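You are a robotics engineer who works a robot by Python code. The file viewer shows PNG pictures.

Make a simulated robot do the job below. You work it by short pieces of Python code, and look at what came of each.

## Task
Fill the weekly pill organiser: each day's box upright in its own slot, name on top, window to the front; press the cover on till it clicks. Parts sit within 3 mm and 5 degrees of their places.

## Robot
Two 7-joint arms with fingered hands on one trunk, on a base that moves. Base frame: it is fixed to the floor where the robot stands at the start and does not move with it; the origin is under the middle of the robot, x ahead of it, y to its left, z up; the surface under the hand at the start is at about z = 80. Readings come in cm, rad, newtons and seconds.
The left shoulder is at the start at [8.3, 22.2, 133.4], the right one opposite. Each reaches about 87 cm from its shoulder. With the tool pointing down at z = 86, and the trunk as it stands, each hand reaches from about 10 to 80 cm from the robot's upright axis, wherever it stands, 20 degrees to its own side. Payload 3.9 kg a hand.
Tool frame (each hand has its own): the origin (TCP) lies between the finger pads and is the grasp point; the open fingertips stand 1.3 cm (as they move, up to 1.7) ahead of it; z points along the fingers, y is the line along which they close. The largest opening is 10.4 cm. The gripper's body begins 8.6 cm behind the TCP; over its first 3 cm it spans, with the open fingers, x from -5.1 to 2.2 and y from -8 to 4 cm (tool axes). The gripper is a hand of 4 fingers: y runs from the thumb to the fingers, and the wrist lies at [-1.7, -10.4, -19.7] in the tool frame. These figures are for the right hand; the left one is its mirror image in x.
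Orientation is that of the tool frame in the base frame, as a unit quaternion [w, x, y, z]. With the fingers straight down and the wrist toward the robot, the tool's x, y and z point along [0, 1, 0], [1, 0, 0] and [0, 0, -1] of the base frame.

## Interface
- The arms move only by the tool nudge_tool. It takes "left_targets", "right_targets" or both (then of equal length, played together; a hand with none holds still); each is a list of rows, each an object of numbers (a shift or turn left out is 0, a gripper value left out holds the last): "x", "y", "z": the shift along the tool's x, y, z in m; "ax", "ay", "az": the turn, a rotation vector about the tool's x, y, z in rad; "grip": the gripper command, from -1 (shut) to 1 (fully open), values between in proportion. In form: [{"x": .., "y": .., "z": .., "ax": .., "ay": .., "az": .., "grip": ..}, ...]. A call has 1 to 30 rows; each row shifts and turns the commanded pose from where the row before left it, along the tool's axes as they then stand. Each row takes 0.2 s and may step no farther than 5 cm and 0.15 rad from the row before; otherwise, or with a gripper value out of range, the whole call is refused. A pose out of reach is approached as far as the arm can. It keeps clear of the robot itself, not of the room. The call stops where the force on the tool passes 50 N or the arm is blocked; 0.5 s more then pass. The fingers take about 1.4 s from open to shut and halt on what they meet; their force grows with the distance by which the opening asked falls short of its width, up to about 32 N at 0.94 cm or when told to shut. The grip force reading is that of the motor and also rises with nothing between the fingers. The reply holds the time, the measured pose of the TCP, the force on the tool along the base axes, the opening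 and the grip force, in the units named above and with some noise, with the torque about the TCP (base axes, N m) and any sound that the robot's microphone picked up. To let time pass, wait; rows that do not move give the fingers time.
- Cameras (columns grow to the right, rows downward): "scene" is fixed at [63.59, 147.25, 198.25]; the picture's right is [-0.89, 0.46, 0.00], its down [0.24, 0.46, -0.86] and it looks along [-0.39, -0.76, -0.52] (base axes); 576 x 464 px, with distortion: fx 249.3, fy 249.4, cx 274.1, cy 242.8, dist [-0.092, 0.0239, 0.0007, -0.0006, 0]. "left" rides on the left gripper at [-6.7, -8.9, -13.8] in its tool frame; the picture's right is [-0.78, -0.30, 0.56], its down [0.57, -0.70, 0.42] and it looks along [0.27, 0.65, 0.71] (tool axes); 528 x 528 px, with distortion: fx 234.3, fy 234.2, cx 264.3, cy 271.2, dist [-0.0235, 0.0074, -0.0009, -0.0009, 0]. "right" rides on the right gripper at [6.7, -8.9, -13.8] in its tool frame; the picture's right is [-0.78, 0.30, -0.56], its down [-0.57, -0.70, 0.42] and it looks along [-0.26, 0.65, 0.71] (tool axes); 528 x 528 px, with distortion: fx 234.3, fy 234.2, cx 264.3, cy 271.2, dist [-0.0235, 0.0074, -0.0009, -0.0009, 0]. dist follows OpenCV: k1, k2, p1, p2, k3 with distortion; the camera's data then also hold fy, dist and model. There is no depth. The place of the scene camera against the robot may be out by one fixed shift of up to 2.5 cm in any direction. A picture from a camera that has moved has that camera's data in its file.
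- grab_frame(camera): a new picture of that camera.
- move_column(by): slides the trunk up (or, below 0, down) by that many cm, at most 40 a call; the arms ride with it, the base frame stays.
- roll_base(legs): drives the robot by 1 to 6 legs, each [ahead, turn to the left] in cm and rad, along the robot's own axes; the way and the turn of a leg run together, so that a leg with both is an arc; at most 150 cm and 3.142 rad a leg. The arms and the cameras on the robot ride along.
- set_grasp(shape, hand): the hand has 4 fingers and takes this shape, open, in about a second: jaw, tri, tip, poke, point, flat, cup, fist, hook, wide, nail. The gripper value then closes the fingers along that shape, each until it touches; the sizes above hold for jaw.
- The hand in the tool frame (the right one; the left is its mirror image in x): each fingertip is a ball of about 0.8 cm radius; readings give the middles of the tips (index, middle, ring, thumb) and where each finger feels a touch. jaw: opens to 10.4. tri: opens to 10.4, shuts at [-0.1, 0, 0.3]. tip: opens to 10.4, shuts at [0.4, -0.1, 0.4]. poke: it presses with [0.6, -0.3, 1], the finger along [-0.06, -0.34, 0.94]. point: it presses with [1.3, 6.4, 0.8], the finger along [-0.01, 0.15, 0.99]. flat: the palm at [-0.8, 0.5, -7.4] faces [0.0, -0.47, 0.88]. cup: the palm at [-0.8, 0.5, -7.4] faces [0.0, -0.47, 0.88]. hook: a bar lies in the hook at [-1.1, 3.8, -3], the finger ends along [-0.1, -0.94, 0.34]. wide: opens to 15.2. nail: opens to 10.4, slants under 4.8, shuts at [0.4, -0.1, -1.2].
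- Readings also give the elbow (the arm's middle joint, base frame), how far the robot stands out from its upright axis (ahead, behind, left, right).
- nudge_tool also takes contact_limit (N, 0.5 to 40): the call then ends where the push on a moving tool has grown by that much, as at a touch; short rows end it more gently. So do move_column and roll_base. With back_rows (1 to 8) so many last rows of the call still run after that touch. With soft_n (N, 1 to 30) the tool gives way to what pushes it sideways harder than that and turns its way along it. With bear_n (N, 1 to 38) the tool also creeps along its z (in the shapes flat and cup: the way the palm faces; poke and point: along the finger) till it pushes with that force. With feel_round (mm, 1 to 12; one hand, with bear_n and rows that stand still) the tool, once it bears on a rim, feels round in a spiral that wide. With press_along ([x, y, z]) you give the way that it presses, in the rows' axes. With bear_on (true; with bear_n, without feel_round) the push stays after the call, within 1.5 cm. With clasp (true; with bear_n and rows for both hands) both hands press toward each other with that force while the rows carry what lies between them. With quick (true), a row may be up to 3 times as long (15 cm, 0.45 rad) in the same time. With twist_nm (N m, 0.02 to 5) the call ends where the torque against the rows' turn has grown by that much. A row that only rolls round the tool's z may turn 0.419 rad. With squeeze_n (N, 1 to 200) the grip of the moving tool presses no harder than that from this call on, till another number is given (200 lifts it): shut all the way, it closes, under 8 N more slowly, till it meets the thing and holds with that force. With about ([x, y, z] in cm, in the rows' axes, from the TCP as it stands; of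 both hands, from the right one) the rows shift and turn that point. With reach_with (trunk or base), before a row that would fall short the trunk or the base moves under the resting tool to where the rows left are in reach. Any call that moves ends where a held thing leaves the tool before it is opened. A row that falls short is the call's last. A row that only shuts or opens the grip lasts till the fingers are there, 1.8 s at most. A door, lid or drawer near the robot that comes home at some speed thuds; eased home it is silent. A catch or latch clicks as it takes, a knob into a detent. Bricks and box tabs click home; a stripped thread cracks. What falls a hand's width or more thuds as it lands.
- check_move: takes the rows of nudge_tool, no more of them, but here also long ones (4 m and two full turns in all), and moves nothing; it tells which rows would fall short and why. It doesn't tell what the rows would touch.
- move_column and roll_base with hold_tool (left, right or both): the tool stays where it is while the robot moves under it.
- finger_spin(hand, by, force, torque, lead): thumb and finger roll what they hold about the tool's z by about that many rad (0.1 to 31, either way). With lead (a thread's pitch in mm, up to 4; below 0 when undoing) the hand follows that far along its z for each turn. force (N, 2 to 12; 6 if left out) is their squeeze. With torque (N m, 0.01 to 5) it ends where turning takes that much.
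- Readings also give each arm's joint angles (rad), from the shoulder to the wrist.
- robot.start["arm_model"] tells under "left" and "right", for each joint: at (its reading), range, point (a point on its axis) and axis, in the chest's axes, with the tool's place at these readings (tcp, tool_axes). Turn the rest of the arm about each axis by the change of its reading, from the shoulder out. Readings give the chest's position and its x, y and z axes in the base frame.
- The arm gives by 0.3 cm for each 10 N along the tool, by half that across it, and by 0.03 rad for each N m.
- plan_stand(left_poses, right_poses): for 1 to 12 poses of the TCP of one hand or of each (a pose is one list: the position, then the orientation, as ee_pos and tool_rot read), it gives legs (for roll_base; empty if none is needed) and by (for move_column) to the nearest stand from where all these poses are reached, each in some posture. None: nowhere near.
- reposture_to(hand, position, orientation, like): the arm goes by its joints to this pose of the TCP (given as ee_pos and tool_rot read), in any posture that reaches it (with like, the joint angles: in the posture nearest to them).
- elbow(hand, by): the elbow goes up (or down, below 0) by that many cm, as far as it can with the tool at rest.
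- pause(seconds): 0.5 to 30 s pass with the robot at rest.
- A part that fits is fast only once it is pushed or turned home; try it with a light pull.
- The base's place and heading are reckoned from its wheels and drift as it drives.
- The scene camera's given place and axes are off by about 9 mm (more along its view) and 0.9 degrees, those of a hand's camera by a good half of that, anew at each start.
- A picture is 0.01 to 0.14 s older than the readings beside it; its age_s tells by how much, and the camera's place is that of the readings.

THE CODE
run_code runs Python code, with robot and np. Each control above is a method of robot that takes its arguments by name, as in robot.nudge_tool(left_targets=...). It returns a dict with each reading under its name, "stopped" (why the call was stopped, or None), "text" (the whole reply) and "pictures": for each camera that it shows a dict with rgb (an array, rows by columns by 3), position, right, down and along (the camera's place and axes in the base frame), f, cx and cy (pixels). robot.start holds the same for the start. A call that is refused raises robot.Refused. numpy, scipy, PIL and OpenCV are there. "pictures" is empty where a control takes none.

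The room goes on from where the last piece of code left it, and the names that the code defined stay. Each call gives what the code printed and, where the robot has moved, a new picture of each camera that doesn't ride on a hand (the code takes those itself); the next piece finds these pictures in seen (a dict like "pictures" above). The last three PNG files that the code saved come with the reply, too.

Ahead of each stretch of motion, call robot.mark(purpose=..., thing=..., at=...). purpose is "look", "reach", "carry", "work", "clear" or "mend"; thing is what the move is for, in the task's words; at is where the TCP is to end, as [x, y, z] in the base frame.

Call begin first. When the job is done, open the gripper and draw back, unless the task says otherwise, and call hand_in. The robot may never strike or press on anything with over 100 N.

Request:
begin()

```text
The code runs in /workdir/runs/start0.
t: 0.0
left_ee_pos: [59.67, 10.65, 108.92]
left_tool_rot: [-0.001, 0.707, 0.707, 0.0]
left_wrist_force: [0.5, 0.9, 0.0]
left_ft_torque: [0.0, 0.01, -0.03]
left_finger_gap: 10.38
left_grasp_force: 0.1
left_shape: jaw
left_fingertips: [[-1.23, 5.91, 0.37], [1.12, 6.02, 0.48], [3.52, 6.01, 0.0], [-0.08, -6.01, 0.09]]
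left_joint angles: [0.702, 0.733, -0.766, 1.983, 0.492, -1.511, 1.037]
left_elbow: [27.54, 37.69, 117.83]
right_ee_pos: [47.5, -40.56, 113.84]
right_tool_rot: [0.0, 0.707, 0.707, 0.0]
right_wrist_force: [0.7, 0.8, 0.4]
right_ft_torque: [-0.02, -0.02, 0.02]
right_finger_gap: 10.36
right_grasp_force: 0.2
right_shape: jaw
right_fingertips: [[1.1, 5.89, 0.29], [-1.15, 5.95, 0.4], [-3.44, 5.91, 0.02], [-0.02, -5.96, 0.08]]
right_joint angles: [-0.037, 2.548, -0.593, 2.279, 0.808, -0.005, 1.511]
right_elbow: [10.13, -39.92, 155.97]
trunk travel left (down, up): [-78.2, 15.8]
robot x, y, heading: [0.31, 0.07, -0.002]
stands out: [67.4, 23.5, 45.2, 48.3]
chest position: [0.12, -0.04, 132.9]
chest axes: [[1.0, 0.0, -0.0002], [0.0, 1.0, 0.0001], [0.0002, -0.0001, 1.0]]
at 0 s; pictures: scene
```

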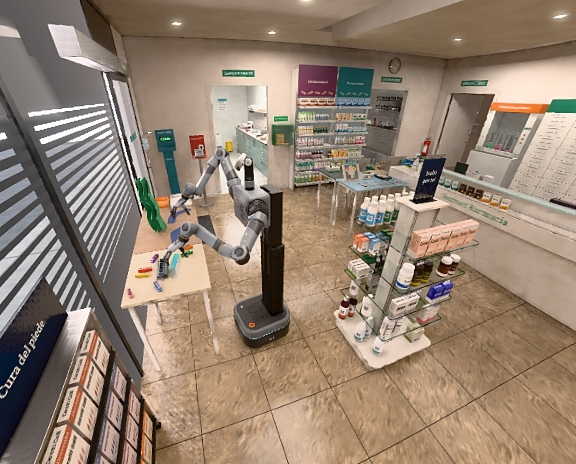

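```python
from PIL import Image
import cv2, json
print(robot.start.keys())
print(robot.start["arm_model"])
pics={}
for c in ["scene","left","right"]:
    r=robot.grab_frame(camera=c)
    p=r["pictures"][c]; pics[c]=p
    print(c,{k:v for k,v in p.items() if k!='rgb'})
def save(p,name,crop=None,s=2):
    im=p['rgb'] if isinstance(p,dict) else p
    if crop: im=im[crop[1]:crop[3],crop[0]:crop[2]]
    im=cv2.resize(np.ascontiguousarray(im),None,fx=s,fy=s,interpolation=cv2.INTER_CUBIC)
    Image.fromarray(im).save(name)
save(pics['scene'],'scene.png',(105,190,235,320),8)
save(pics['left'],'left.png')
save(pics['right'],'right.png')
```

```text
dict_keys(['stopped', 'text', 't', 'left_ee_pos', 'left_tool_rot', 'left_wrist_force', 'left_ft_torque', 'left_finger_gap', 'left_grasp_force', 'left_shape', 'left_fingertips', 'left_joint angles', 'left_elbow', 'right_ee_pos', 'right_tool_rot', 'right_wrist_force', 'right_ft_torque', 'right_finger_gap', 'right_grasp_force', 'right_shape', 'right_fingertips', 'right_joint angles', 'right_elbow', 'trunk travel left (down, up)', 'robot x, y, heading', 'stands out', 'chest position', 'chest axes', 'pictures', 'arm_model'])
{'left': {'at': [0.70232, 0.73321, -0.7655, 1.98357, 0.49236, -1.51233, 1.03707], 'range': [[-1.15192, 2.96706], [-0.40143, 2.56563], [-2.56563, 2.56563], [0.03491, 2.51327], [-2.86234, 2.86234], [-2.00713, 2.00713], [-3.00197, 3.00197]], 'point': [[6.98, 15.36, 0.01], [8.31, 22.17, 0.47], [13.39, 27.43, -4.19], [27.46, 37.68, -14.94], [34.76, 29.16, -13.52], [49.21, 12.38, -4.33], [52.52, 12.38, -8.73]], 'axis': [[0.0, -0.9554, -0.2955], [0.7632, -0.1909, 0.6173], [-0.5864, -0.6058, 0.5377], [-0.3332, -0.4247, -0.8418], [-0.441, 0.8593, -0.2589], [-0.6875, -0.509, -0.5179], [-0.6017, -0.0001, 0.7988]], 'slides': [False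, False, False, False, False, False, False], 'tcp': [59.65, 10.7, -23.99], 'tool_axes': [[-0.0002, 1.0, -0.0001], [1.0, 0.0002, -0.0002], [-0.0002, -0.0001, -1.0]]}, 'right': {'at': [-0.03648, 2.54731, -0.59428, 2.27923, 0.80774, -0.00489, 1.51128], 'range': [[-1.15192, 2.96706], [-0.40143, 2.56563], [-2.56563, 2.56563], [0.03491, 2.51327], [-2.86234, 2.86234], [-2.00713, 2.00713], [-3.00197, 3.00197]], 'point': [[6.98, -15.34, 0.01], [6.9, -22.3, 0.01], [7.1, -27.15, 7.2], [9.98, -39.9, 22.94], [18.17, -42.02, 15.44], [37.03, -42.26, 0.63], [40.34, -42.26, -3.76]], 'axis': [[0.0, -0.9553, 0.2956], [-0.9993, 0.0108, 0.0347], [0.0227, -0.5599, 0.8282], [0.583, 0.6804, 0.444], [0.6019, 0.0054, -0.7985], [0.7973, -0.0593, 0.6006], [0.6017, 0.0005, -0.7987]], 'slides': [False, False, False, False, False, False, False], 'tcp': [47.47, -40.57, -19.02], 'tool_axes': [[-0.0005, 1.0, 0.0003], [1.0, 0.0005, -0.0002], [-0.0002, 0.0003, -1.0]]}}
scene {'position': array([ 63.59, 147.25, 198.25]), 'right': array([-0.8896,  0.4568,  0.    ]), 'down': array([ 0.2361,  0.4597, -0.8561]), 'along': array([-0.3911, -0.7616, -0.5168]), 'f': 249.3, 'cx': 274.1, 'cy': 242.8, 'fy': 249.4, 'dist': array([-0.092 ,  0.0239,  0.0007, -0.0006,  0.    ]), 'model': 'radial', 'age_s': 0.081}
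left {'position': array([ 50.74,   3.99, 122.75]), 'right': array([-0.2965, -0.7763, -0.5562]), 'down': array([-0.7023,  0.5719, -0.4239]), 'along': array([ 0.6472,  0.2649, -0.7148]), 'f': 234.3, 'cx': 264.3, 'cy': 271.2, 'fy': 234.2, 'dist': array([-0.0235,  0.0074, -0.0009, -0.0009,  0.    ]), 'model': 'radial', 'age_s': 0.045}
right {'position': array([ 38.69, -33.88, 127.6 ]), 'right': array([ 0.297 , -0.7755,  0.557 ]), 'down': array([-0.7017, -0.573 , -0.4234]), 'along': array([ 0.6475, -0.2651, -0.7144]), 'f': 234.3, 'cx': 264.3, 'cy': 271.2, 'fy': 234.2, 'dist': array([-0.0235,  0.0074, -0.0009, -0.0009,  0.    ]), 'model': 'radial', 'age_s': 0.049}
at 0 s; pictures: scene.png, left.png, right.png
```

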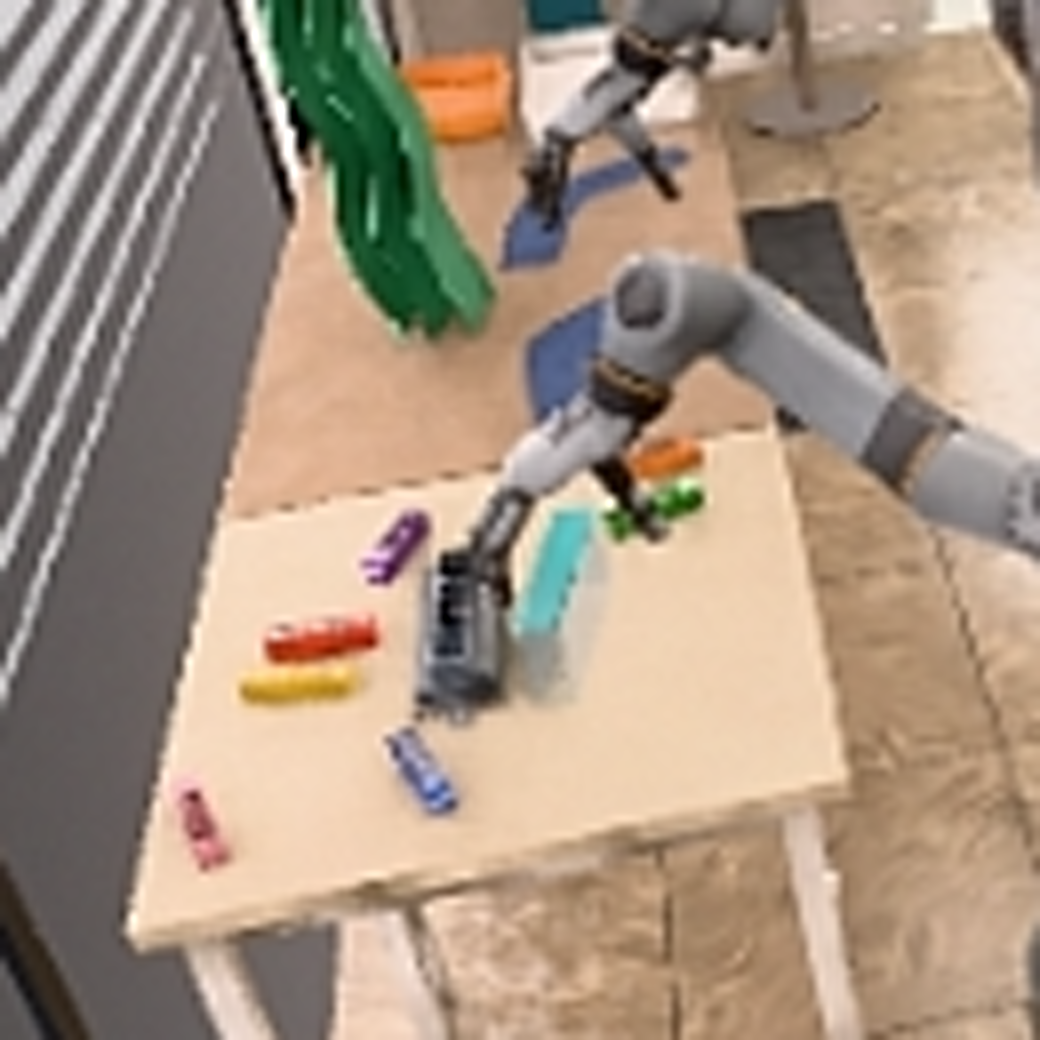

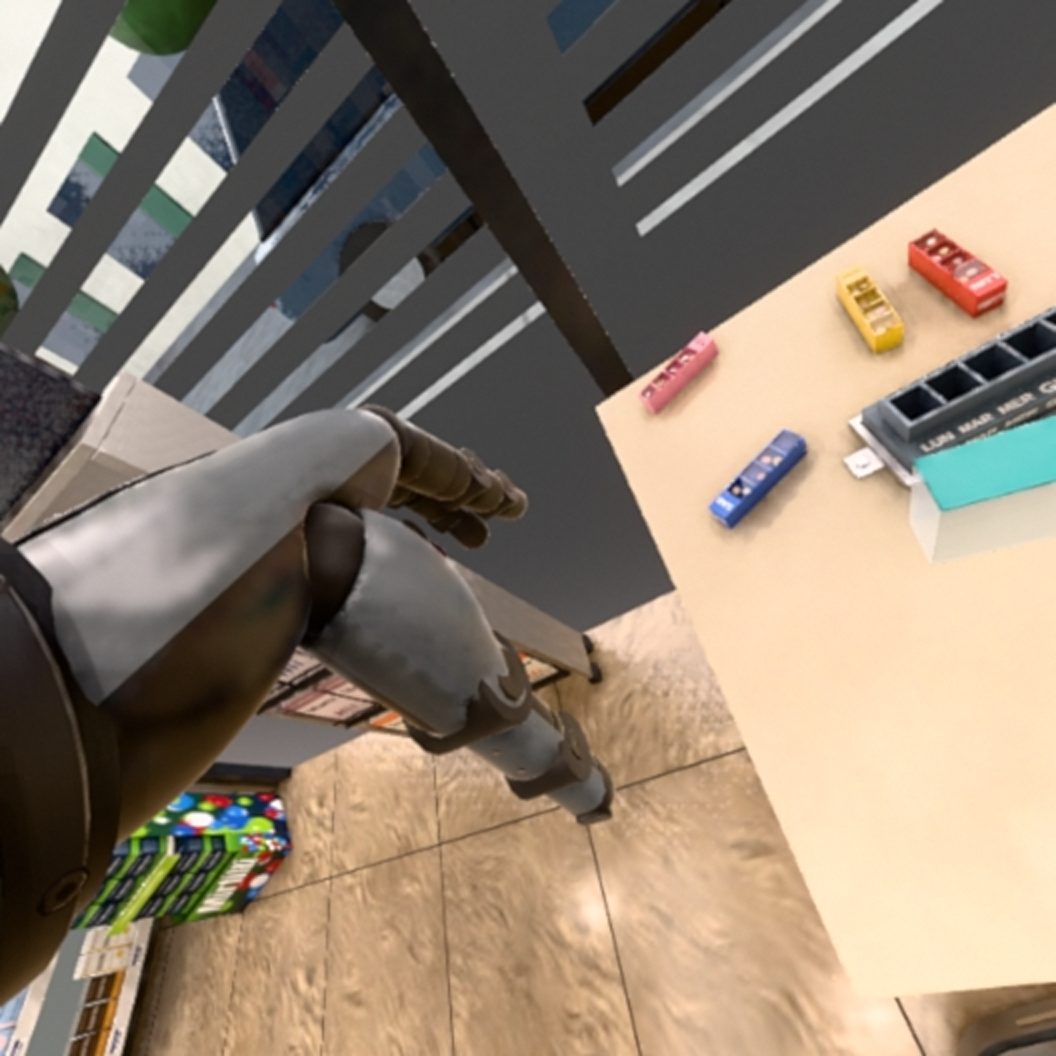

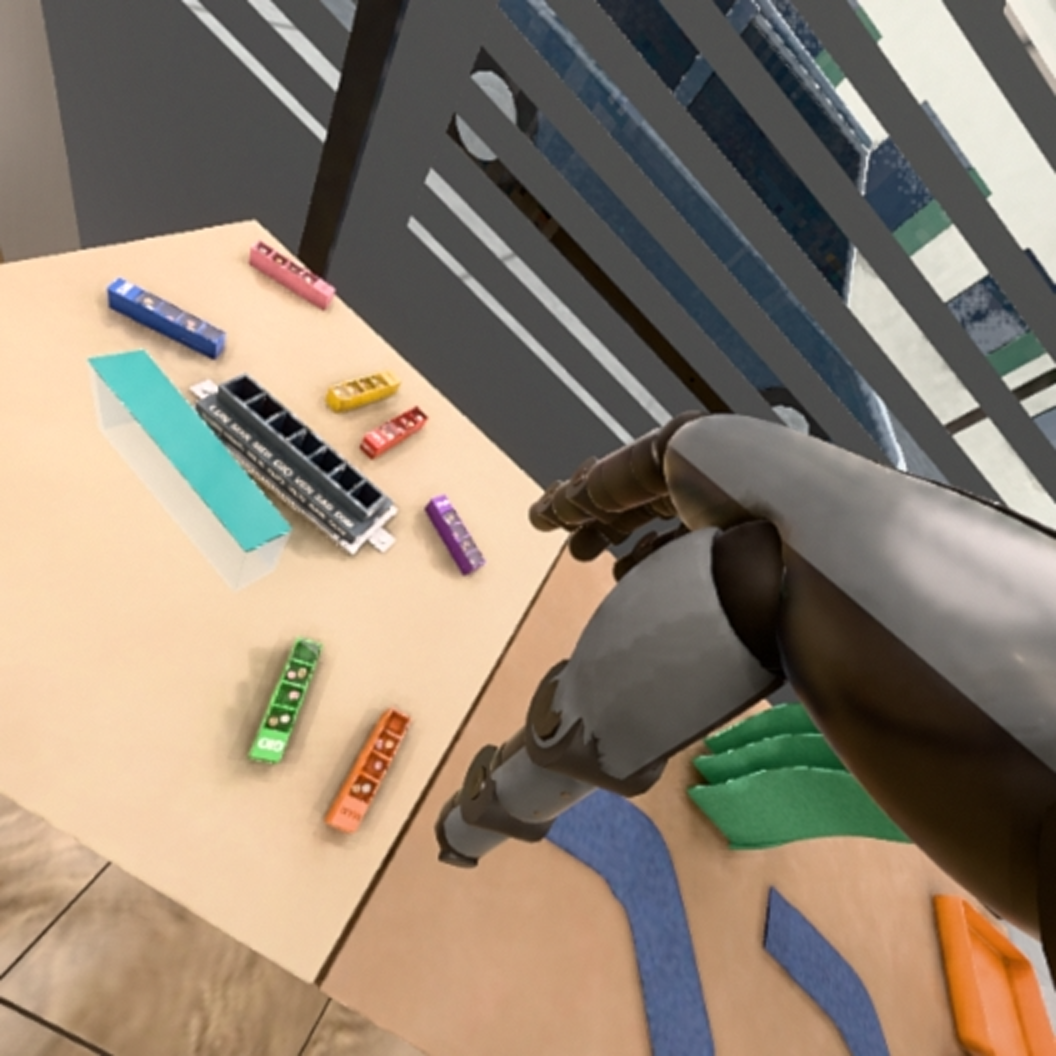

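```python
from scipy.spatial.transform import Rotation as Rot
def Kof(p): return np.array([[p['f'],0,p['cx']],[0,p['fy'],p['cy']],[0,0,1.]])
def Rof(p):
    M=np.array([p['right'],p['down'],p['along']]); u,s,v=np.linalg.svd(M); return u@v
def proj(p,P):
    P=np.atleast_2d(np.asarray(P,float)); c=(P-p['position'])@Rof(p).T
    x=c[:,0]/c[:,2]; y=c[:,1]/c[:,2]; k1,k2,p1,p2,k3=p['dist']; r2=x*x+y*y
    d=1+k1*r2+k2*r2*r2
    xd=x*d+2*p1*x*y+p2*(r2+2*x*x); yd=y*d+p1*(r2+2*y*y)+2*p2*x*y
    return np.stack([xd*p['f']+p['cx'],yd*p['fy']+p['cy']],1)
def ray(p,uv):
    uv=np.asarray(uv,float).reshape(-1,1,2)
    n=cv2.undistortPointsIter(uv,Kof(p),np.array(p['dist']),None,None,(3,50,1e-9)).reshape(-1,2)
    d=np.c_[n,np.ones(len(n))]@Rof(p); return d/np.linalg.norm(d,axis=1)[:,None]
def onz(p,uv,z):
    d=ray(p,uv); t=(z-p['position'][2])/d[:,2]; return p['position']+d*t[:,None]
def tri(obs):
    A=np.zeros((3,3)); b=np.zeros(3)
    for p,uv in obs:
        d=ray(p,uv)[0]; M=np.eye(3)-np.outer(d,d); A+=M; b+=M@p['position']
    X=np.linalg.solve(A,b)
    return X,[np.round(proj(p,X)[0]-np.array(uv),1) for p,uv in obs]
def ortho(p,z,x0,x1,y0,y1,s=12,grid=5):
    # image: up=+x, left=+y
    xs=x1-(np.arange(int((x1-x0)*s))+.5)/s; ys=y1-(np.arange(int((y1-y0)*s))+.5)/s
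    X,Y=np.meshgrid(xs,ys,indexing='ij')
    uv=proj(p,np.c_[X.ravel(),Y.ravel(),np.full(X.size,z)]).astype(np.float32).reshape(X.shape+(2,))
    im=cv2.remap(p['rgb'],uv[...,0],uv[...,1],cv2.INTER_CUBIC).copy()
    if grid:
        for x in np.arange(np.ceil(x0/grid)*grid,x1,grid):
            r=int((x1-x)*s); cv2.line(im,(0,r),(12,r),(0,0,255),1); cv2.putText(im,'%g'%x,(14,r+4),0,0.4,(0,0,255),1)
            for y in np.arange(np.ceil(y0/grid)*grid,y1,grid): cv2.drawMarker(im,(int((y1-y)*s),r),(0,0,255),cv2.MARKER_CROSS,5,1)
        for y in np.arange(np.ceil(y0/grid)*grid,y1,grid):
            c=int((y1-y)*s); cv2.line(im,(c,0),(c,12),(0,0,255),1); cv2.putText(im,'%g'%y,(c-8,24),0,0.4,(0,0,255),1)
    return im
def multi(cam,n=6):
    ps=[robot.grab_frame(camera=cam)['pictures'][cam] for i in range(n)]
    p=dict(ps[0]); p['rgb']=np.clip(np.mean([q['rgb'].astype(float) for q in ps],0)+.5,0,255).astype(np.uint8)
    for k in ['position','right','down','along']: p[k]=np.mean([q[k] for q in ps],0)
    return p
L0=multi('left'); R0=multi('right'); S0=multi('scene')
save(L0,'left.png',(310,100,528,300),5)
save(R0,'right.png',(30,100,260,310),5)
save(R0,'right2.png',(100,300,230,430),7)
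```

```text
at 0 s; pictures: left.png, right.png, right2.png
```

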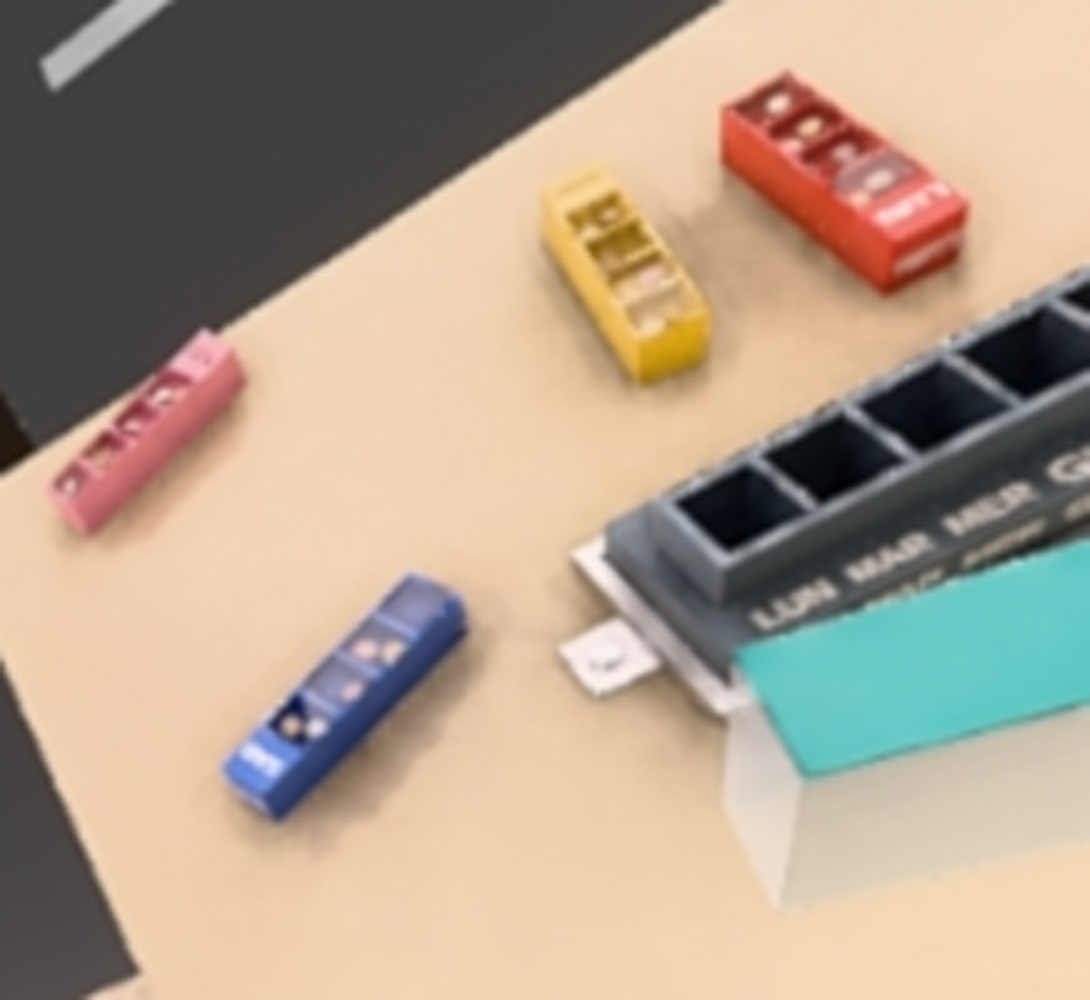

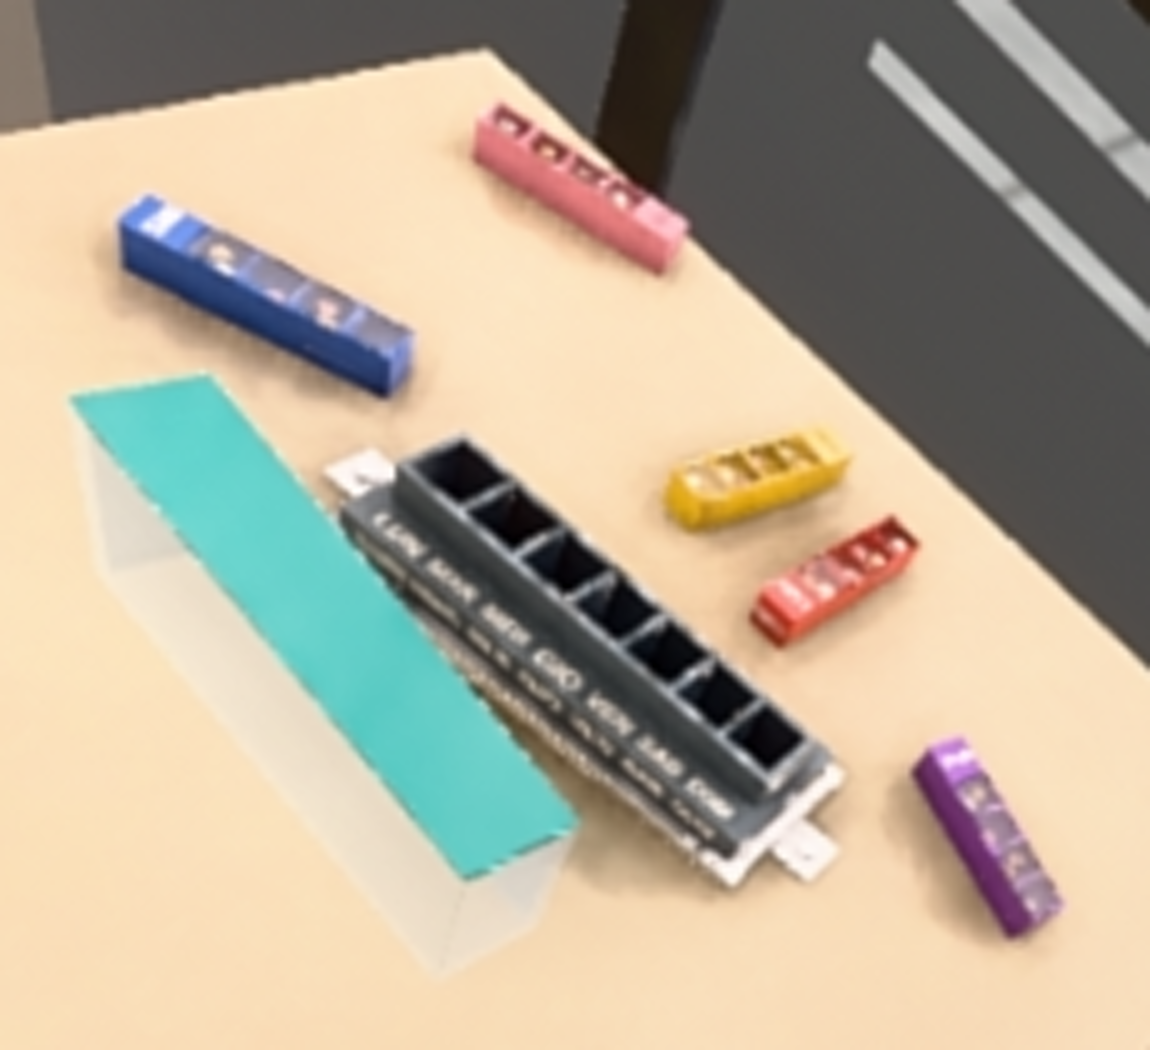

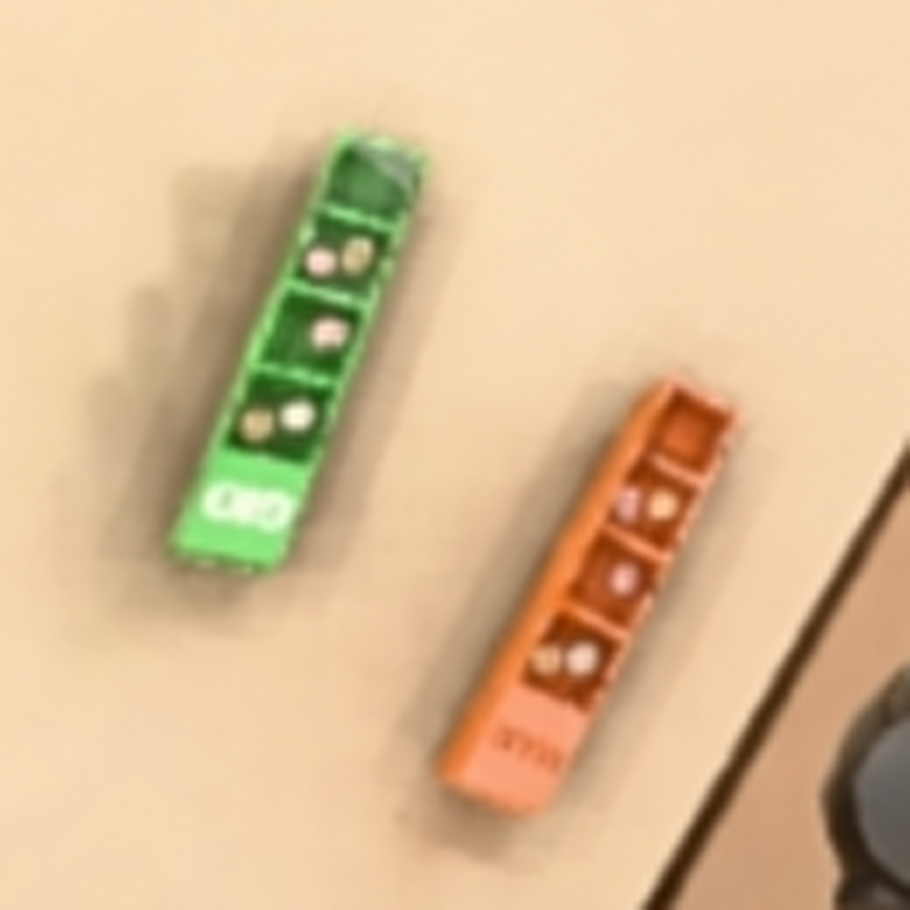

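```python
def Lp(u,v): return (310+(u+.5)/5-.5,100+(v+.5)/5-.5)
def Rp(u,v): return (30+(u+.5)/5-.5,100+(v+.5)/5-.5)
pairs={'slot corner front-left top':((722,568),(397,465)),
'slot back-left top':((652,503),(464,434)),
'cover top back-left':((736,652),(212,375)),
'cover top front-left':((805,777),(70,398)),
'cover bot front-left':((780,908),(103,578)),
'blue name-end top L':((222,768),(148,196)),
'blue name-end top R':((268,800),(119,219)),
'blue bottom-end floor R':((468,632),(388,398)),
'tab':((600,696),(325,473)),
'red foot far-left top':((722,108),(893,515)),
'yellow floor near left':((642,385),(665,508)),
}
for k,(a,b) in pairs.items():
    X,e=tri([(L0,Lp(*a)),(R0,Rp(*b))]); print(k,np.round(X,2),e)
Image.fromarray(ortho(R0,82,25,95,-45,40,12)).save('right.png')
Image.fromarray(ortho(L0,82,25,95,-45,40,12)).save('left.png')
Image.fromarray(ortho(S0,82,25,95,-45,40,12)).save('scene.png')
```

```text
slot corner front-left top [ 70.25 -13.82  85.39] [array([2.4, 4.1]), array([ 2.9, -2.4])]
slot back-left top [ 73.47 -14.24  85.42] [array([2.3, 4.1]), array([ 2.7, -2.4])]
cover top back-left [ 65.81 -10.32  89.58] [array([2.6, 4.4]), array([ 3.4, -2.3])]
cover top front-left [62.16 -8.98 89.49] [array([2.9, 4.9]), array([ 4.1, -2.3])]
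cover bot front-left [62.28 -9.2  80.45] [array([3.1, 5.2]), array([ 4.6, -2.6])]
blue name-end top L [75.66  0.73 83.35] [array([1.9, 3.7]), array([ 3.1, -2.4])]
blue name-end top R [73.6   0.19 83.4 ] [array([1.5, 3. ]), array([ 2.6, -1.8])]
blue bottom-end floor R [76.14 -9.23 80.99] [array([1.9, 3.4]), array([ 2.5, -2.1])]
tab [ 71.11 -10.43  80.92] [array([2.2, 3.9]), array([ 3. , -2.3])]
red foot far-left top [ 87.61 -28.42  83.26] [array([1.6, 3.3]), array([ 1.7, -1.9])]
yellow floor near left [ 81.04 -19.95  80.54] [array([2.1, 3.7]), array([ 2.3, -2.3])]
at 0 s; pictures: right.png, left.png, scene.png
```

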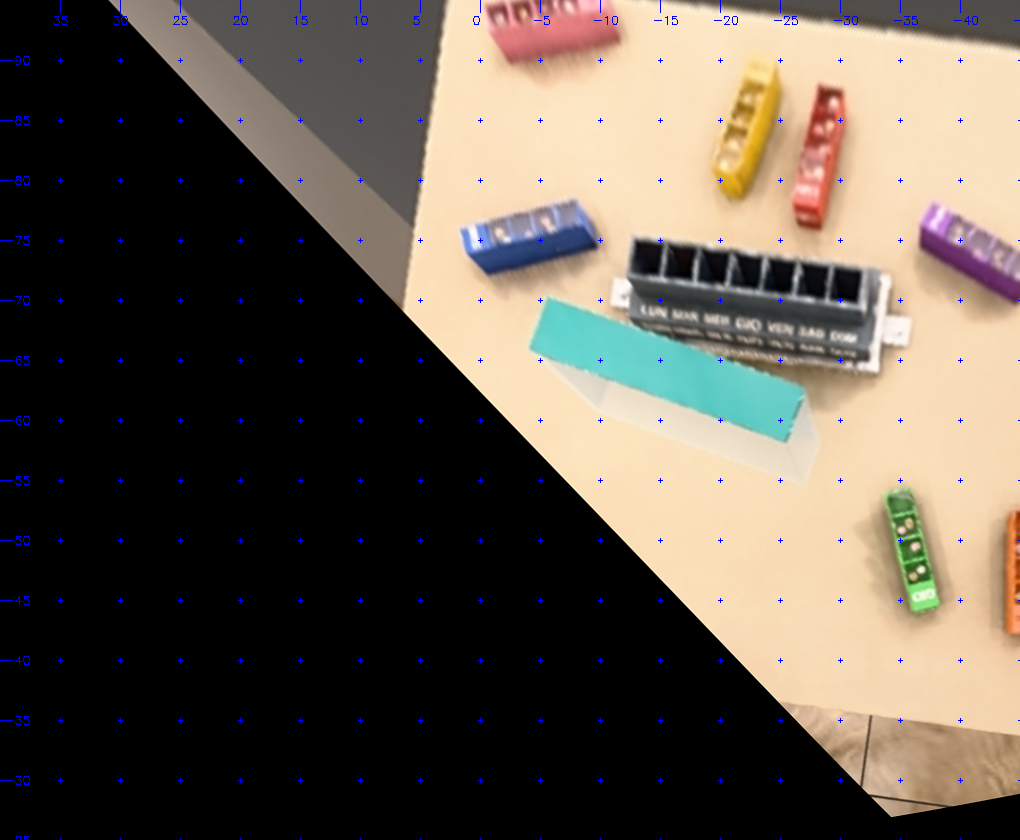

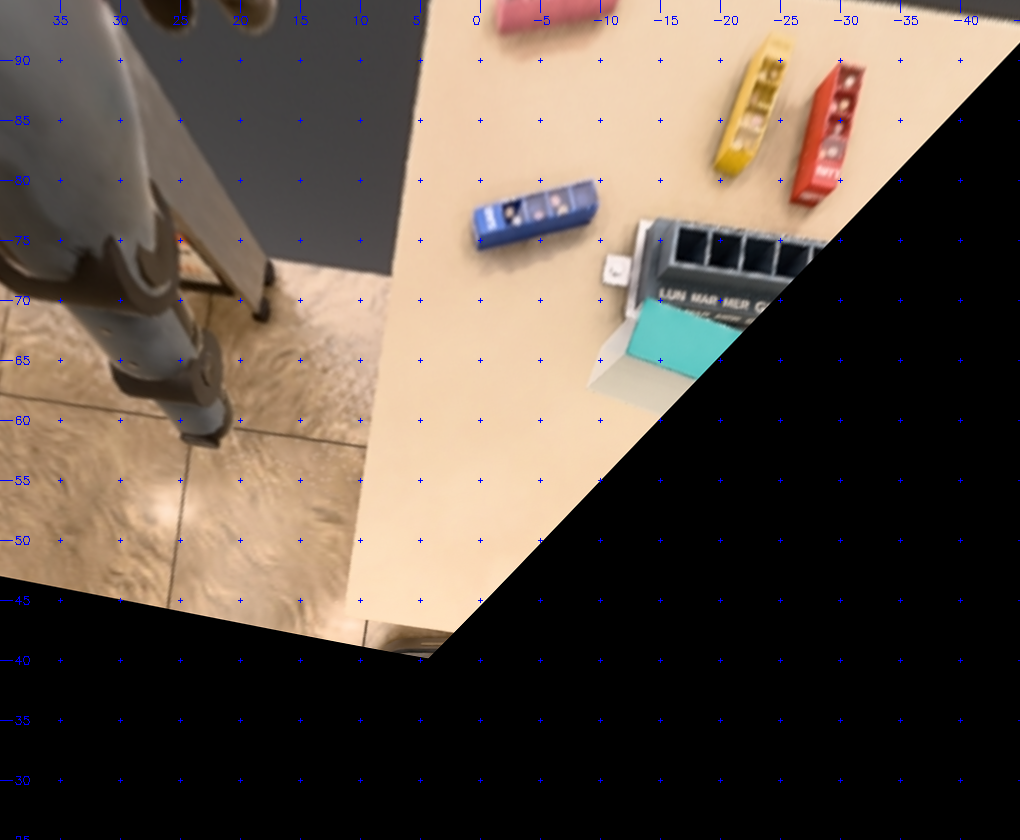

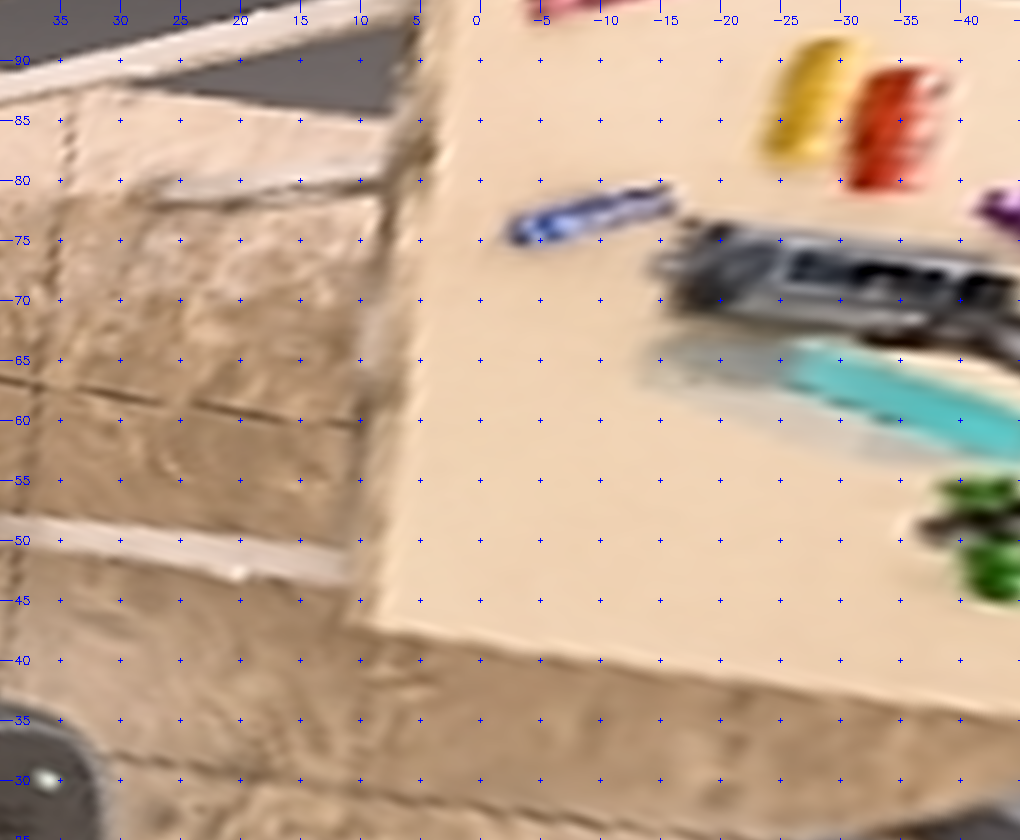

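```python
print('wall-floor',onz(L0,[(295,316),(336,296)],0))
print('table corners L',onz(L0,[(297.5,203),(428,499),(527,52)],80.3))
print('table corners R',onz(R0,[(127,110),(159,492),(281,270),(0,397)],80.3))
save(S0,'scene.png',(100,180,320,390),5)
Image.fromarray(ortho(S0,0,-50,130,-90,70,6,10)).save('left.png')
Image.fromarray(ortho(R0,82.7,30,100,-60,15,14)).save('right.png')
```

```text
wall-floor [[1.17636556e+02 4.24925476e+01 0.00000000e+00]
 [1.14244506e+02 1.55085981e+01 1.42108547e-14]]
table corners L [[102.04355528   3.21486756  80.3       ]
 [ 43.43352839  11.70166895  80.3       ]
 [ 94.44496646 -48.18236065  80.3       ]]
table corners R [[ 99.25233937   3.53906414  80.3       ]
 [ 33.10075674 -49.75253324  80.3       ]
 [ 85.97478308 -56.20827437  80.3       ]
 [ 36.36771182 -24.62819829  80.3       ]]
at 0 s; pictures: scene.png, left.png, right.png
```

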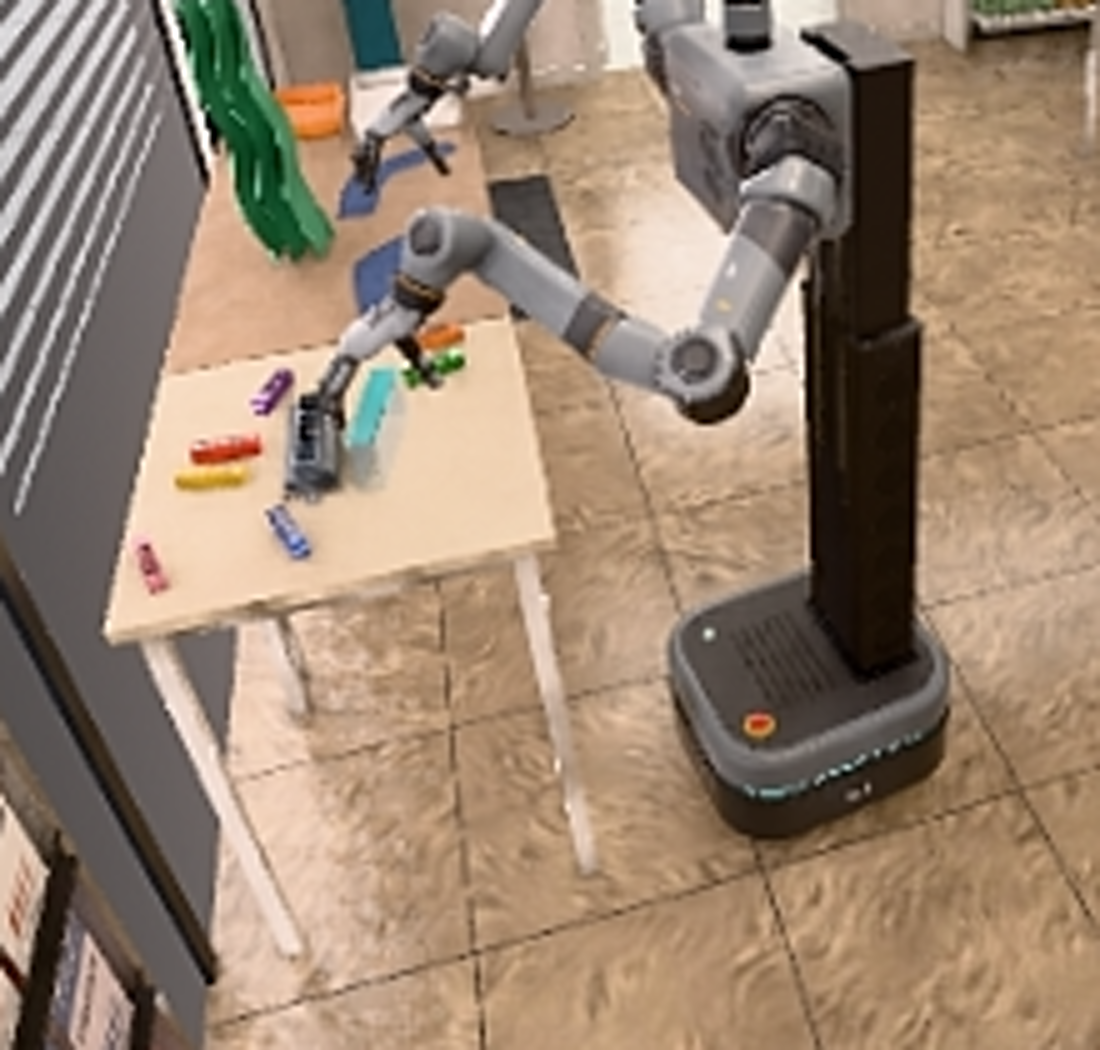

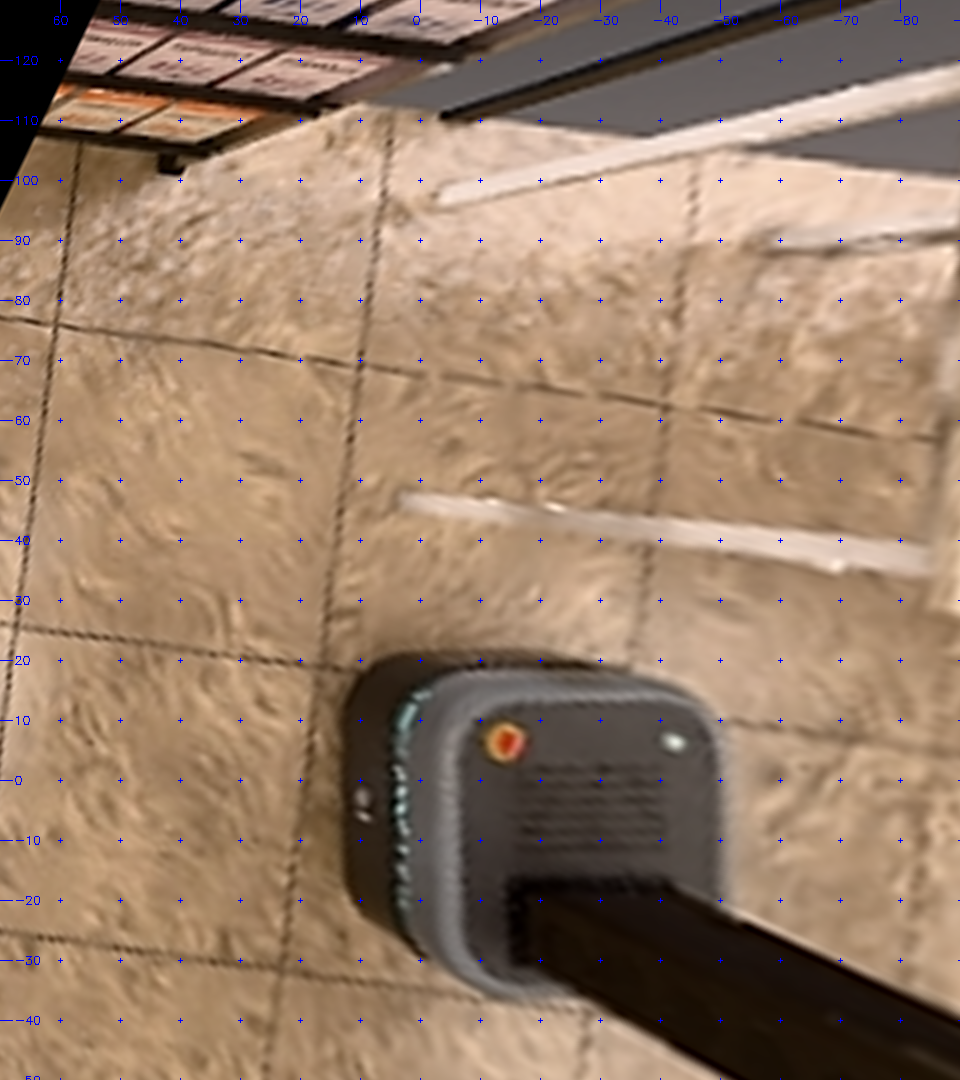

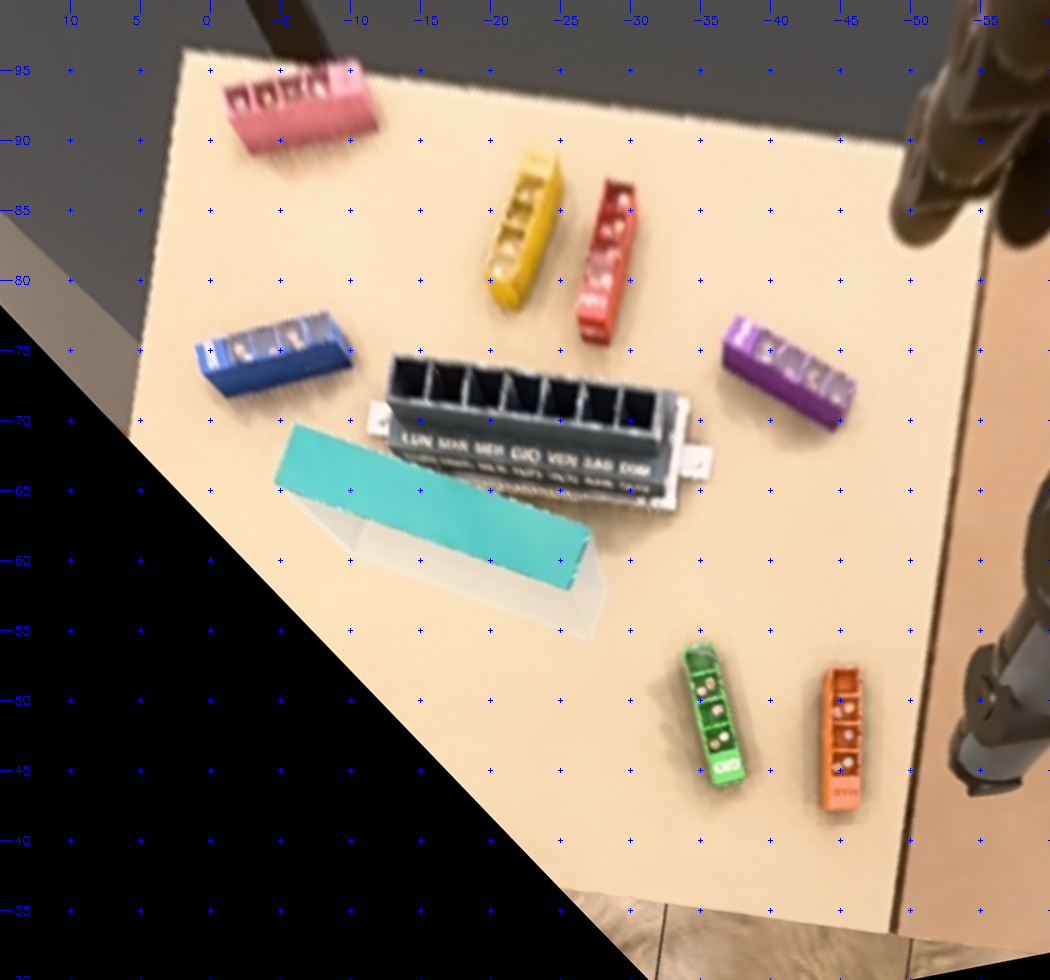

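```python
AM=robot.start['arm_model']
def rotm(ax,a):
    x,y,z=ax; c=np.cos(a); s=np.sin(a); C=1-c
    return np.array([[c+x*x*C,x*y*C-z*s,x*z*C+y*s],[y*x*C+z*s,c+y*y*C,y*z*C-x*s],[z*x*C-y*s,z*y*C+x*s,c+z*z*C]])
MD={}
for h in AM:
    m=AM[h]; ax=np.array(m['axis']); ax/=np.linalg.norm(ax,axis=1)[:,None]
    u,s_,v=np.linalg.svd(np.array(m['tool_axes']).T)
    MD[h]=dict(q0=np.array(m['at']),rg=np.array(m['range']),pt=np.array(m['point']),ax=ax,tcp=np.array(m['tcp']),R=u@v)
def fk(h,q):
    m=MD[h]; R=np.eye(3); t=np.zeros(3); P=np.zeros((7,3)); A=np.zeros((7,3))
    for i in range(7):
        P[i]=R@m['pt'][i]+t; A[i]=R@m['ax'][i]
        Ri=rotm(m['ax'][i],q[i]-m['q0'][i]); t=t+R@(m['pt'][i]-Ri@m['pt'][i]); R=R@Ri
    return R@m['tcp']+t,R@m['R'],P,A
def logR(R):
    c=np.clip((np.trace(R)-1)/2,-1,1); a=np.arccos(c)
    if a>3.0: return Rot.from_matrix(R).as_rotvec()
    v=np.array([R[2,1]-R[1,2],R[0,2]-R[2,0],R[1,0]-R[0,1]])/2
    return v if a<1e-6 else v*a/np.sin(a)
def ik(h,p,R,q,it=60,mid=0.05,marg=0.03):
    m=MD[h]; q=np.array(q,float); lo=m['rg'][:,0]+marg; hi=m['rg'][:,1]-marg; c=(lo+hi)/2; w=(hi-lo)/2
    for k in range(it):
        pp,RR,P,A=fk(h,q); e=np.r_[(p-pp)/30,logR(R@RR.T)]
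        n=np.linalg.norm(e)
        if n<5e-4 and (k>8 or mid==0): break
        if n>0.5: e*=0.5/n
        J=np.r_[np.cross(A,pp-P).T/30,A.T]
        for rep in range(2):
            Ji=J.T@np.linalg.inv(J@J.T+2e-3*np.eye(6))
            g=-mid*4*((q-c)/w)**3 if k<it-15 else np.zeros(7)
            dq=Ji@e+(np.eye(7)-Ji@J)@g
            bad=((q>=hi-1e-6)&(dq>0))|((q<=lo+1e-6)&(dq<0))
            if not bad.any(): break
            J=J.copy(); J[:,bad]=0
        q=np.clip(q+dq,lo,hi)
    pp,RR,P,A=fk(h,q)
    return q,np.linalg.norm(p-pp),np.linalg.norm(logR(R@RR.T)),P
def q2R(q): return Rot.from_quat([q[1],q[2],q[3],q[0]]).as_matrix()
def R2q(R): x=Rot.from_matrix(R).as_quat(); return [float(x[3]),float(x[0]),float(x[1]),float(x[2])]
def Rz(a): return rotm((0,0,1),a)
Z=np.array([0,0,1.])
def unit(v): v=np.asarray(v,float); return v/np.linalg.norm(v)
def graspR(h,u,w,a,opt='A'):
    z=-np.cos(a)*w-np.sin(a)*u; s=np.cross(u,w)
    sg=(1 if h=='right' else -1)*(1 if opt=='A' else -1)
    y=sg*s; return np.c_[np.cross(y,z),y,z]
BX={'red':((77.3,-27.6),(87.3,-29.3)),'orange':((42.2,-45.0),(52.3,-45.4)),'yellow':((89.3,-23.6),(79.8,-20.8)),'green':((44.2,-37.2),(54,-34.9)),
'blue':((74.7,0.5),(77.0,-9)),'purple':((76.4,-37.2),(71.8,-45.8)),'pink':((94.5,-11),(93,-1.2))}
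th=np.radians(-7.8); TX=np.array([np.cos(th),np.sin(th),0]); TY=np.cross(Z,TX)
slot0=np.array([71.3,-15.3,0])
slots=[slot0-TY*2.6*i for i in range(7)]
day={'red':0,'orange':1,'yellow':2,'green':3,'blue':4,'purple':5,'pink':6}
def poses(c,h,a,opt='A'):
    n,f=[np.r_[v,81.5] for v in BX[c]]; u=unit(n-f)
    return (n-u*1.0,graspR(h,u,Z,a,opt)),(slots[day[c]]+Z*93,graspR(h,Z,-TX,a,opt))
def tochest(st,p,R):
    Rb=Rz(st[2]); return Rb.T@(p-np.array([st[0],st[1],st[3]])),Rb.T@R
rng=np.random.default_rng(0)
def solve(h,st,p,R,n=6):
    pc,Rc=tochest(st,p,R); out=[]
    seeds=[MD['left']['q0'],MD['right']['q0']]+[rng.uniform(MD[h]['rg'][:,0],MD[h]['rg'][:,1])*0.7 for i in range(n-2)]
    for s in seeds:
        q,ep,er,P=ik(h,pc,Rc,s)
        if ep<0.2 and er<0.01:
            mg=np.min(np.minimum(q-MD[h]['rg'][:,0],MD[h]['rg'][:,1]-q)); out.append((mg,q,P[3]+[0,0,st[3]]))
    out.sort(key=lambda o:-o[0]); return out
import time
t0=time.time()
for st in [(18,-5,-0.25,120)]:
  for c in BX:
    for h in ['right','left']:
      for a in [20,40]:
        pk,pl=poses(c,h,np.radians(a))
        s1=solve(h,st,*pk); s2=solve(h,st,*pl)
        print(c,h,a,'pick',(np.round(s1[0][0],2),np.round(s1[0][1],2)) if s1 else None,'place',(np.round(s2[0][0],2),np.round(s2[0][1],2)) if s2 else None)
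print(time.time()-t0)
```

```text
red right 20 pick (np.float64(1.06), array([ 0.99,  0.79, -1.19,  1.45,  1.64, -0.71, -1.14])) place (np.float64(0.22), array([ 1.84,  0.06, -2.2 ,  1.8 ,  1.  , -1.78, -2.08]))
red right 40 pick (np.float64(0.96), array([ 0.49,  0.56, -0.55,  1.28, -1.78,  0.75,  1.35])) place (np.float64(0.43), array([ 2.08,  0.05, -2.13,  1.47, -1.74,  1.42,  0.44]))
red left 20 pick (np.float64(0.89), array([ 1.15,  0.49, -1.42,  1.34,  1.24, -0.55, -0.46])) place (np.float64(0.14), array([ 0.13, -0.19, -0.78,  1.43, -1.35, -1.64,  2.86]))
red left 40 pick (np.float64(0.92), array([ 0.96,  0.52, -1.41,  1.45,  0.35, -0.47, -0.02])) place (np.float64(0.11), array([ 0.2 , -0.29, -0.7 ,  1.48, -1.15, -1.78,  2.51]))
orange right 20 pick (np.float64(0.54), array([-0.28,  1.8 , -0.64,  1.97, -0.44,  0.63,  0.51])) place (np.float64(0.32), array([ 0.1 , -0.08, -0.77,  1.88,  1.92,  1.52, -0.69]))
orange right 40 pick (np.float64(0.33), array([-0.82,  1.37, -0.06,  1.95, -0.64,  0.66,  0.24])) place (np.float64(0.32), array([ 1.82,  0.31, -2.06,  1.92,  1.06, -1.68, -2.43]))
orange left 20 pick (np.float64(0.25), array([ 0.99, -0.16, -1.6 ,  1.42,  0.29, -1.04,  0.6 ])) place (np.float64(0.11), array([ 0.19, -0.24, -0.79,  1.33, -1.33, -1.68,  2.9 ]))
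orange left 40 pick (np.float64(0.14), array([ 0.88, -0.26, -1.7 ,  1.32, -0.08, -1.19,  0.57])) place (np.float64(0.07), array([ 0.26, -0.33, -0.71,  1.39, -1.14, -1.81,  2.56]))
yellow right 20 pick None place (np.float64(0.31), array([ 1.89,  0.12, -2.12,  1.61, -2.17,  1.69,  0.8 ]))
yellow right 40 pick None place (np.float64(0.39), array([ 1.85,  0.33, -1.96,  1.64, -2.07,  1.61,  0.4 ]))
yellow left 20 pick None place (np.float64(0.07), array([ 0.15, -0.33, -0.72,  1.62,  1.68,  1.64, -0.59]))
yellow left 40 pick None place (np.float64(0.23), array([ 1.8 ,  0.17, -1.98,  1.7 ,  1.28, -1.77, -2.39]))
green right 20 pick (np.float64(0.53), array([ 0.05,  1.59, -0.79,  1.98, -0.92,  0.79,  0.82])) place (np.float64(0.25), array([ 0.03, -0.05, -0.77,  1.63, -1.28, -1.39,  2.75]))
green right 40 pick (np.float64(0.45), array([-0.36,  1.62, -0.59,  2.06, -0.47,  0.57,  0.07])) place (np.float64(0.4), array([ 1.83,  0.41, -1.97,  1.71, -2.12,  1.61,  0.4 ]))
green left 20 pick (np.float64(0.43), array([ 0.84,  0.03, -1.6 ,  1.69,  0.09, -1.3 ,  0.79])) place (np.float64(0.24), array([ 1.87, -0.16, -2.11,  1.13, -1.9 ,  1.76,  0.67]))
green left 40 pick (np.float64(0.29), array([ 0.83, -0.11, -1.73,  1.54, -0.14, -1.49,  0.74])) place (np.float64(0.05), array([ 0.46, -0.35, -0.8 ,  1.2 , -0.95, -1.92,  2.7 ]))
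blue right 20 pick (np.float64(0.39), array([ 1.01, -0.01, -1.41,  1.22,  0.25, -1.31,  1.02])) place (np.float64(0.33), array([ 1.88,  0.25, -2.18,  1.73, -2.24,  1.67,  0.85]))
blue right 40 pick (np.float64(0.16), array([ 1.03, -0.24, -1.49,  0.92,  0.11, -1.45,  0.91])) place (np.float64(0.34), array([ 0.14, -0.06, -0.72,  1.74, -0.97, -1.62,  2.34]))
blue left 20 pick (np.float64(0.68), array([ 1.2 ,  0.92, -1.75,  1.05, -0.63,  1.33,  0.37])) place (np.float64(0.18), array([ 1.84, -0.22, -2.08,  1.01, -1.92,  1.78,  0.6 ]))
blue left 40 pick (np.float64(0.77), array([ 1.08,  1.03, -1.72,  1.13, -0.4 ,  1.24, -0.01])) place (np.float64(0.32), array([ 1.91, -0.08, -2.01,  1.07, -1.71,  1.66,  0.32]))
purple right 20 pick (np.float64(0.55), array([ 0.5 ,  0.15, -0.49,  1.32, -0.31, -1.43,  0.71])) place (np.float64(0.32), array([-0.15, -0.08, -0.53,  2.09,  1.96,  1.18, -0.85]))
purple right 40 pick (np.float64(0.5), array([ 1.28,  0.51, -1.79,  1.3 ,  0.71, -1.51,  1.37])) place (np.float64(0.39), array([ 0.12, -0.01, -0.69,  1.8 , -0.94, -1.6 ,  2.32]))
purple left 20 pick None place (np.float64(0.11), array([ 1.79, -0.3 , -2.05,  0.86, -1.97,  1.8 ,  0.52]))
purple left 40 pick None place (np.float64(0.23), array([ 1.8 , -0.09, -1.95,  1.34,  1.35, -1.78, -2.52]))
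pink right 20 pick None place (np.float64(0.39), array([-0.04,  0.14, -0.54,  2.12,  2.13,  1.33, -0.78]))
pink right 40 pick None place (np.float64(0.43), array([ 0.1 ,  0.03, -0.64,  1.84, -0.91, -1.56,  2.29]))
pink left 20 pick (np.float64(0.32), array([ 1.33,  0.06, -1.94,  0.35,  1.23, -1.05,  1.2 ])) place (np.float64(0.03), array([ 1.71, -0.37, -1.98,  0.69, -2.1 ,  1.83,  0.42]))
pink left 40 pick None place None
12.451759576797485
at 0 s; pictures: none, as the robot has not moved
```

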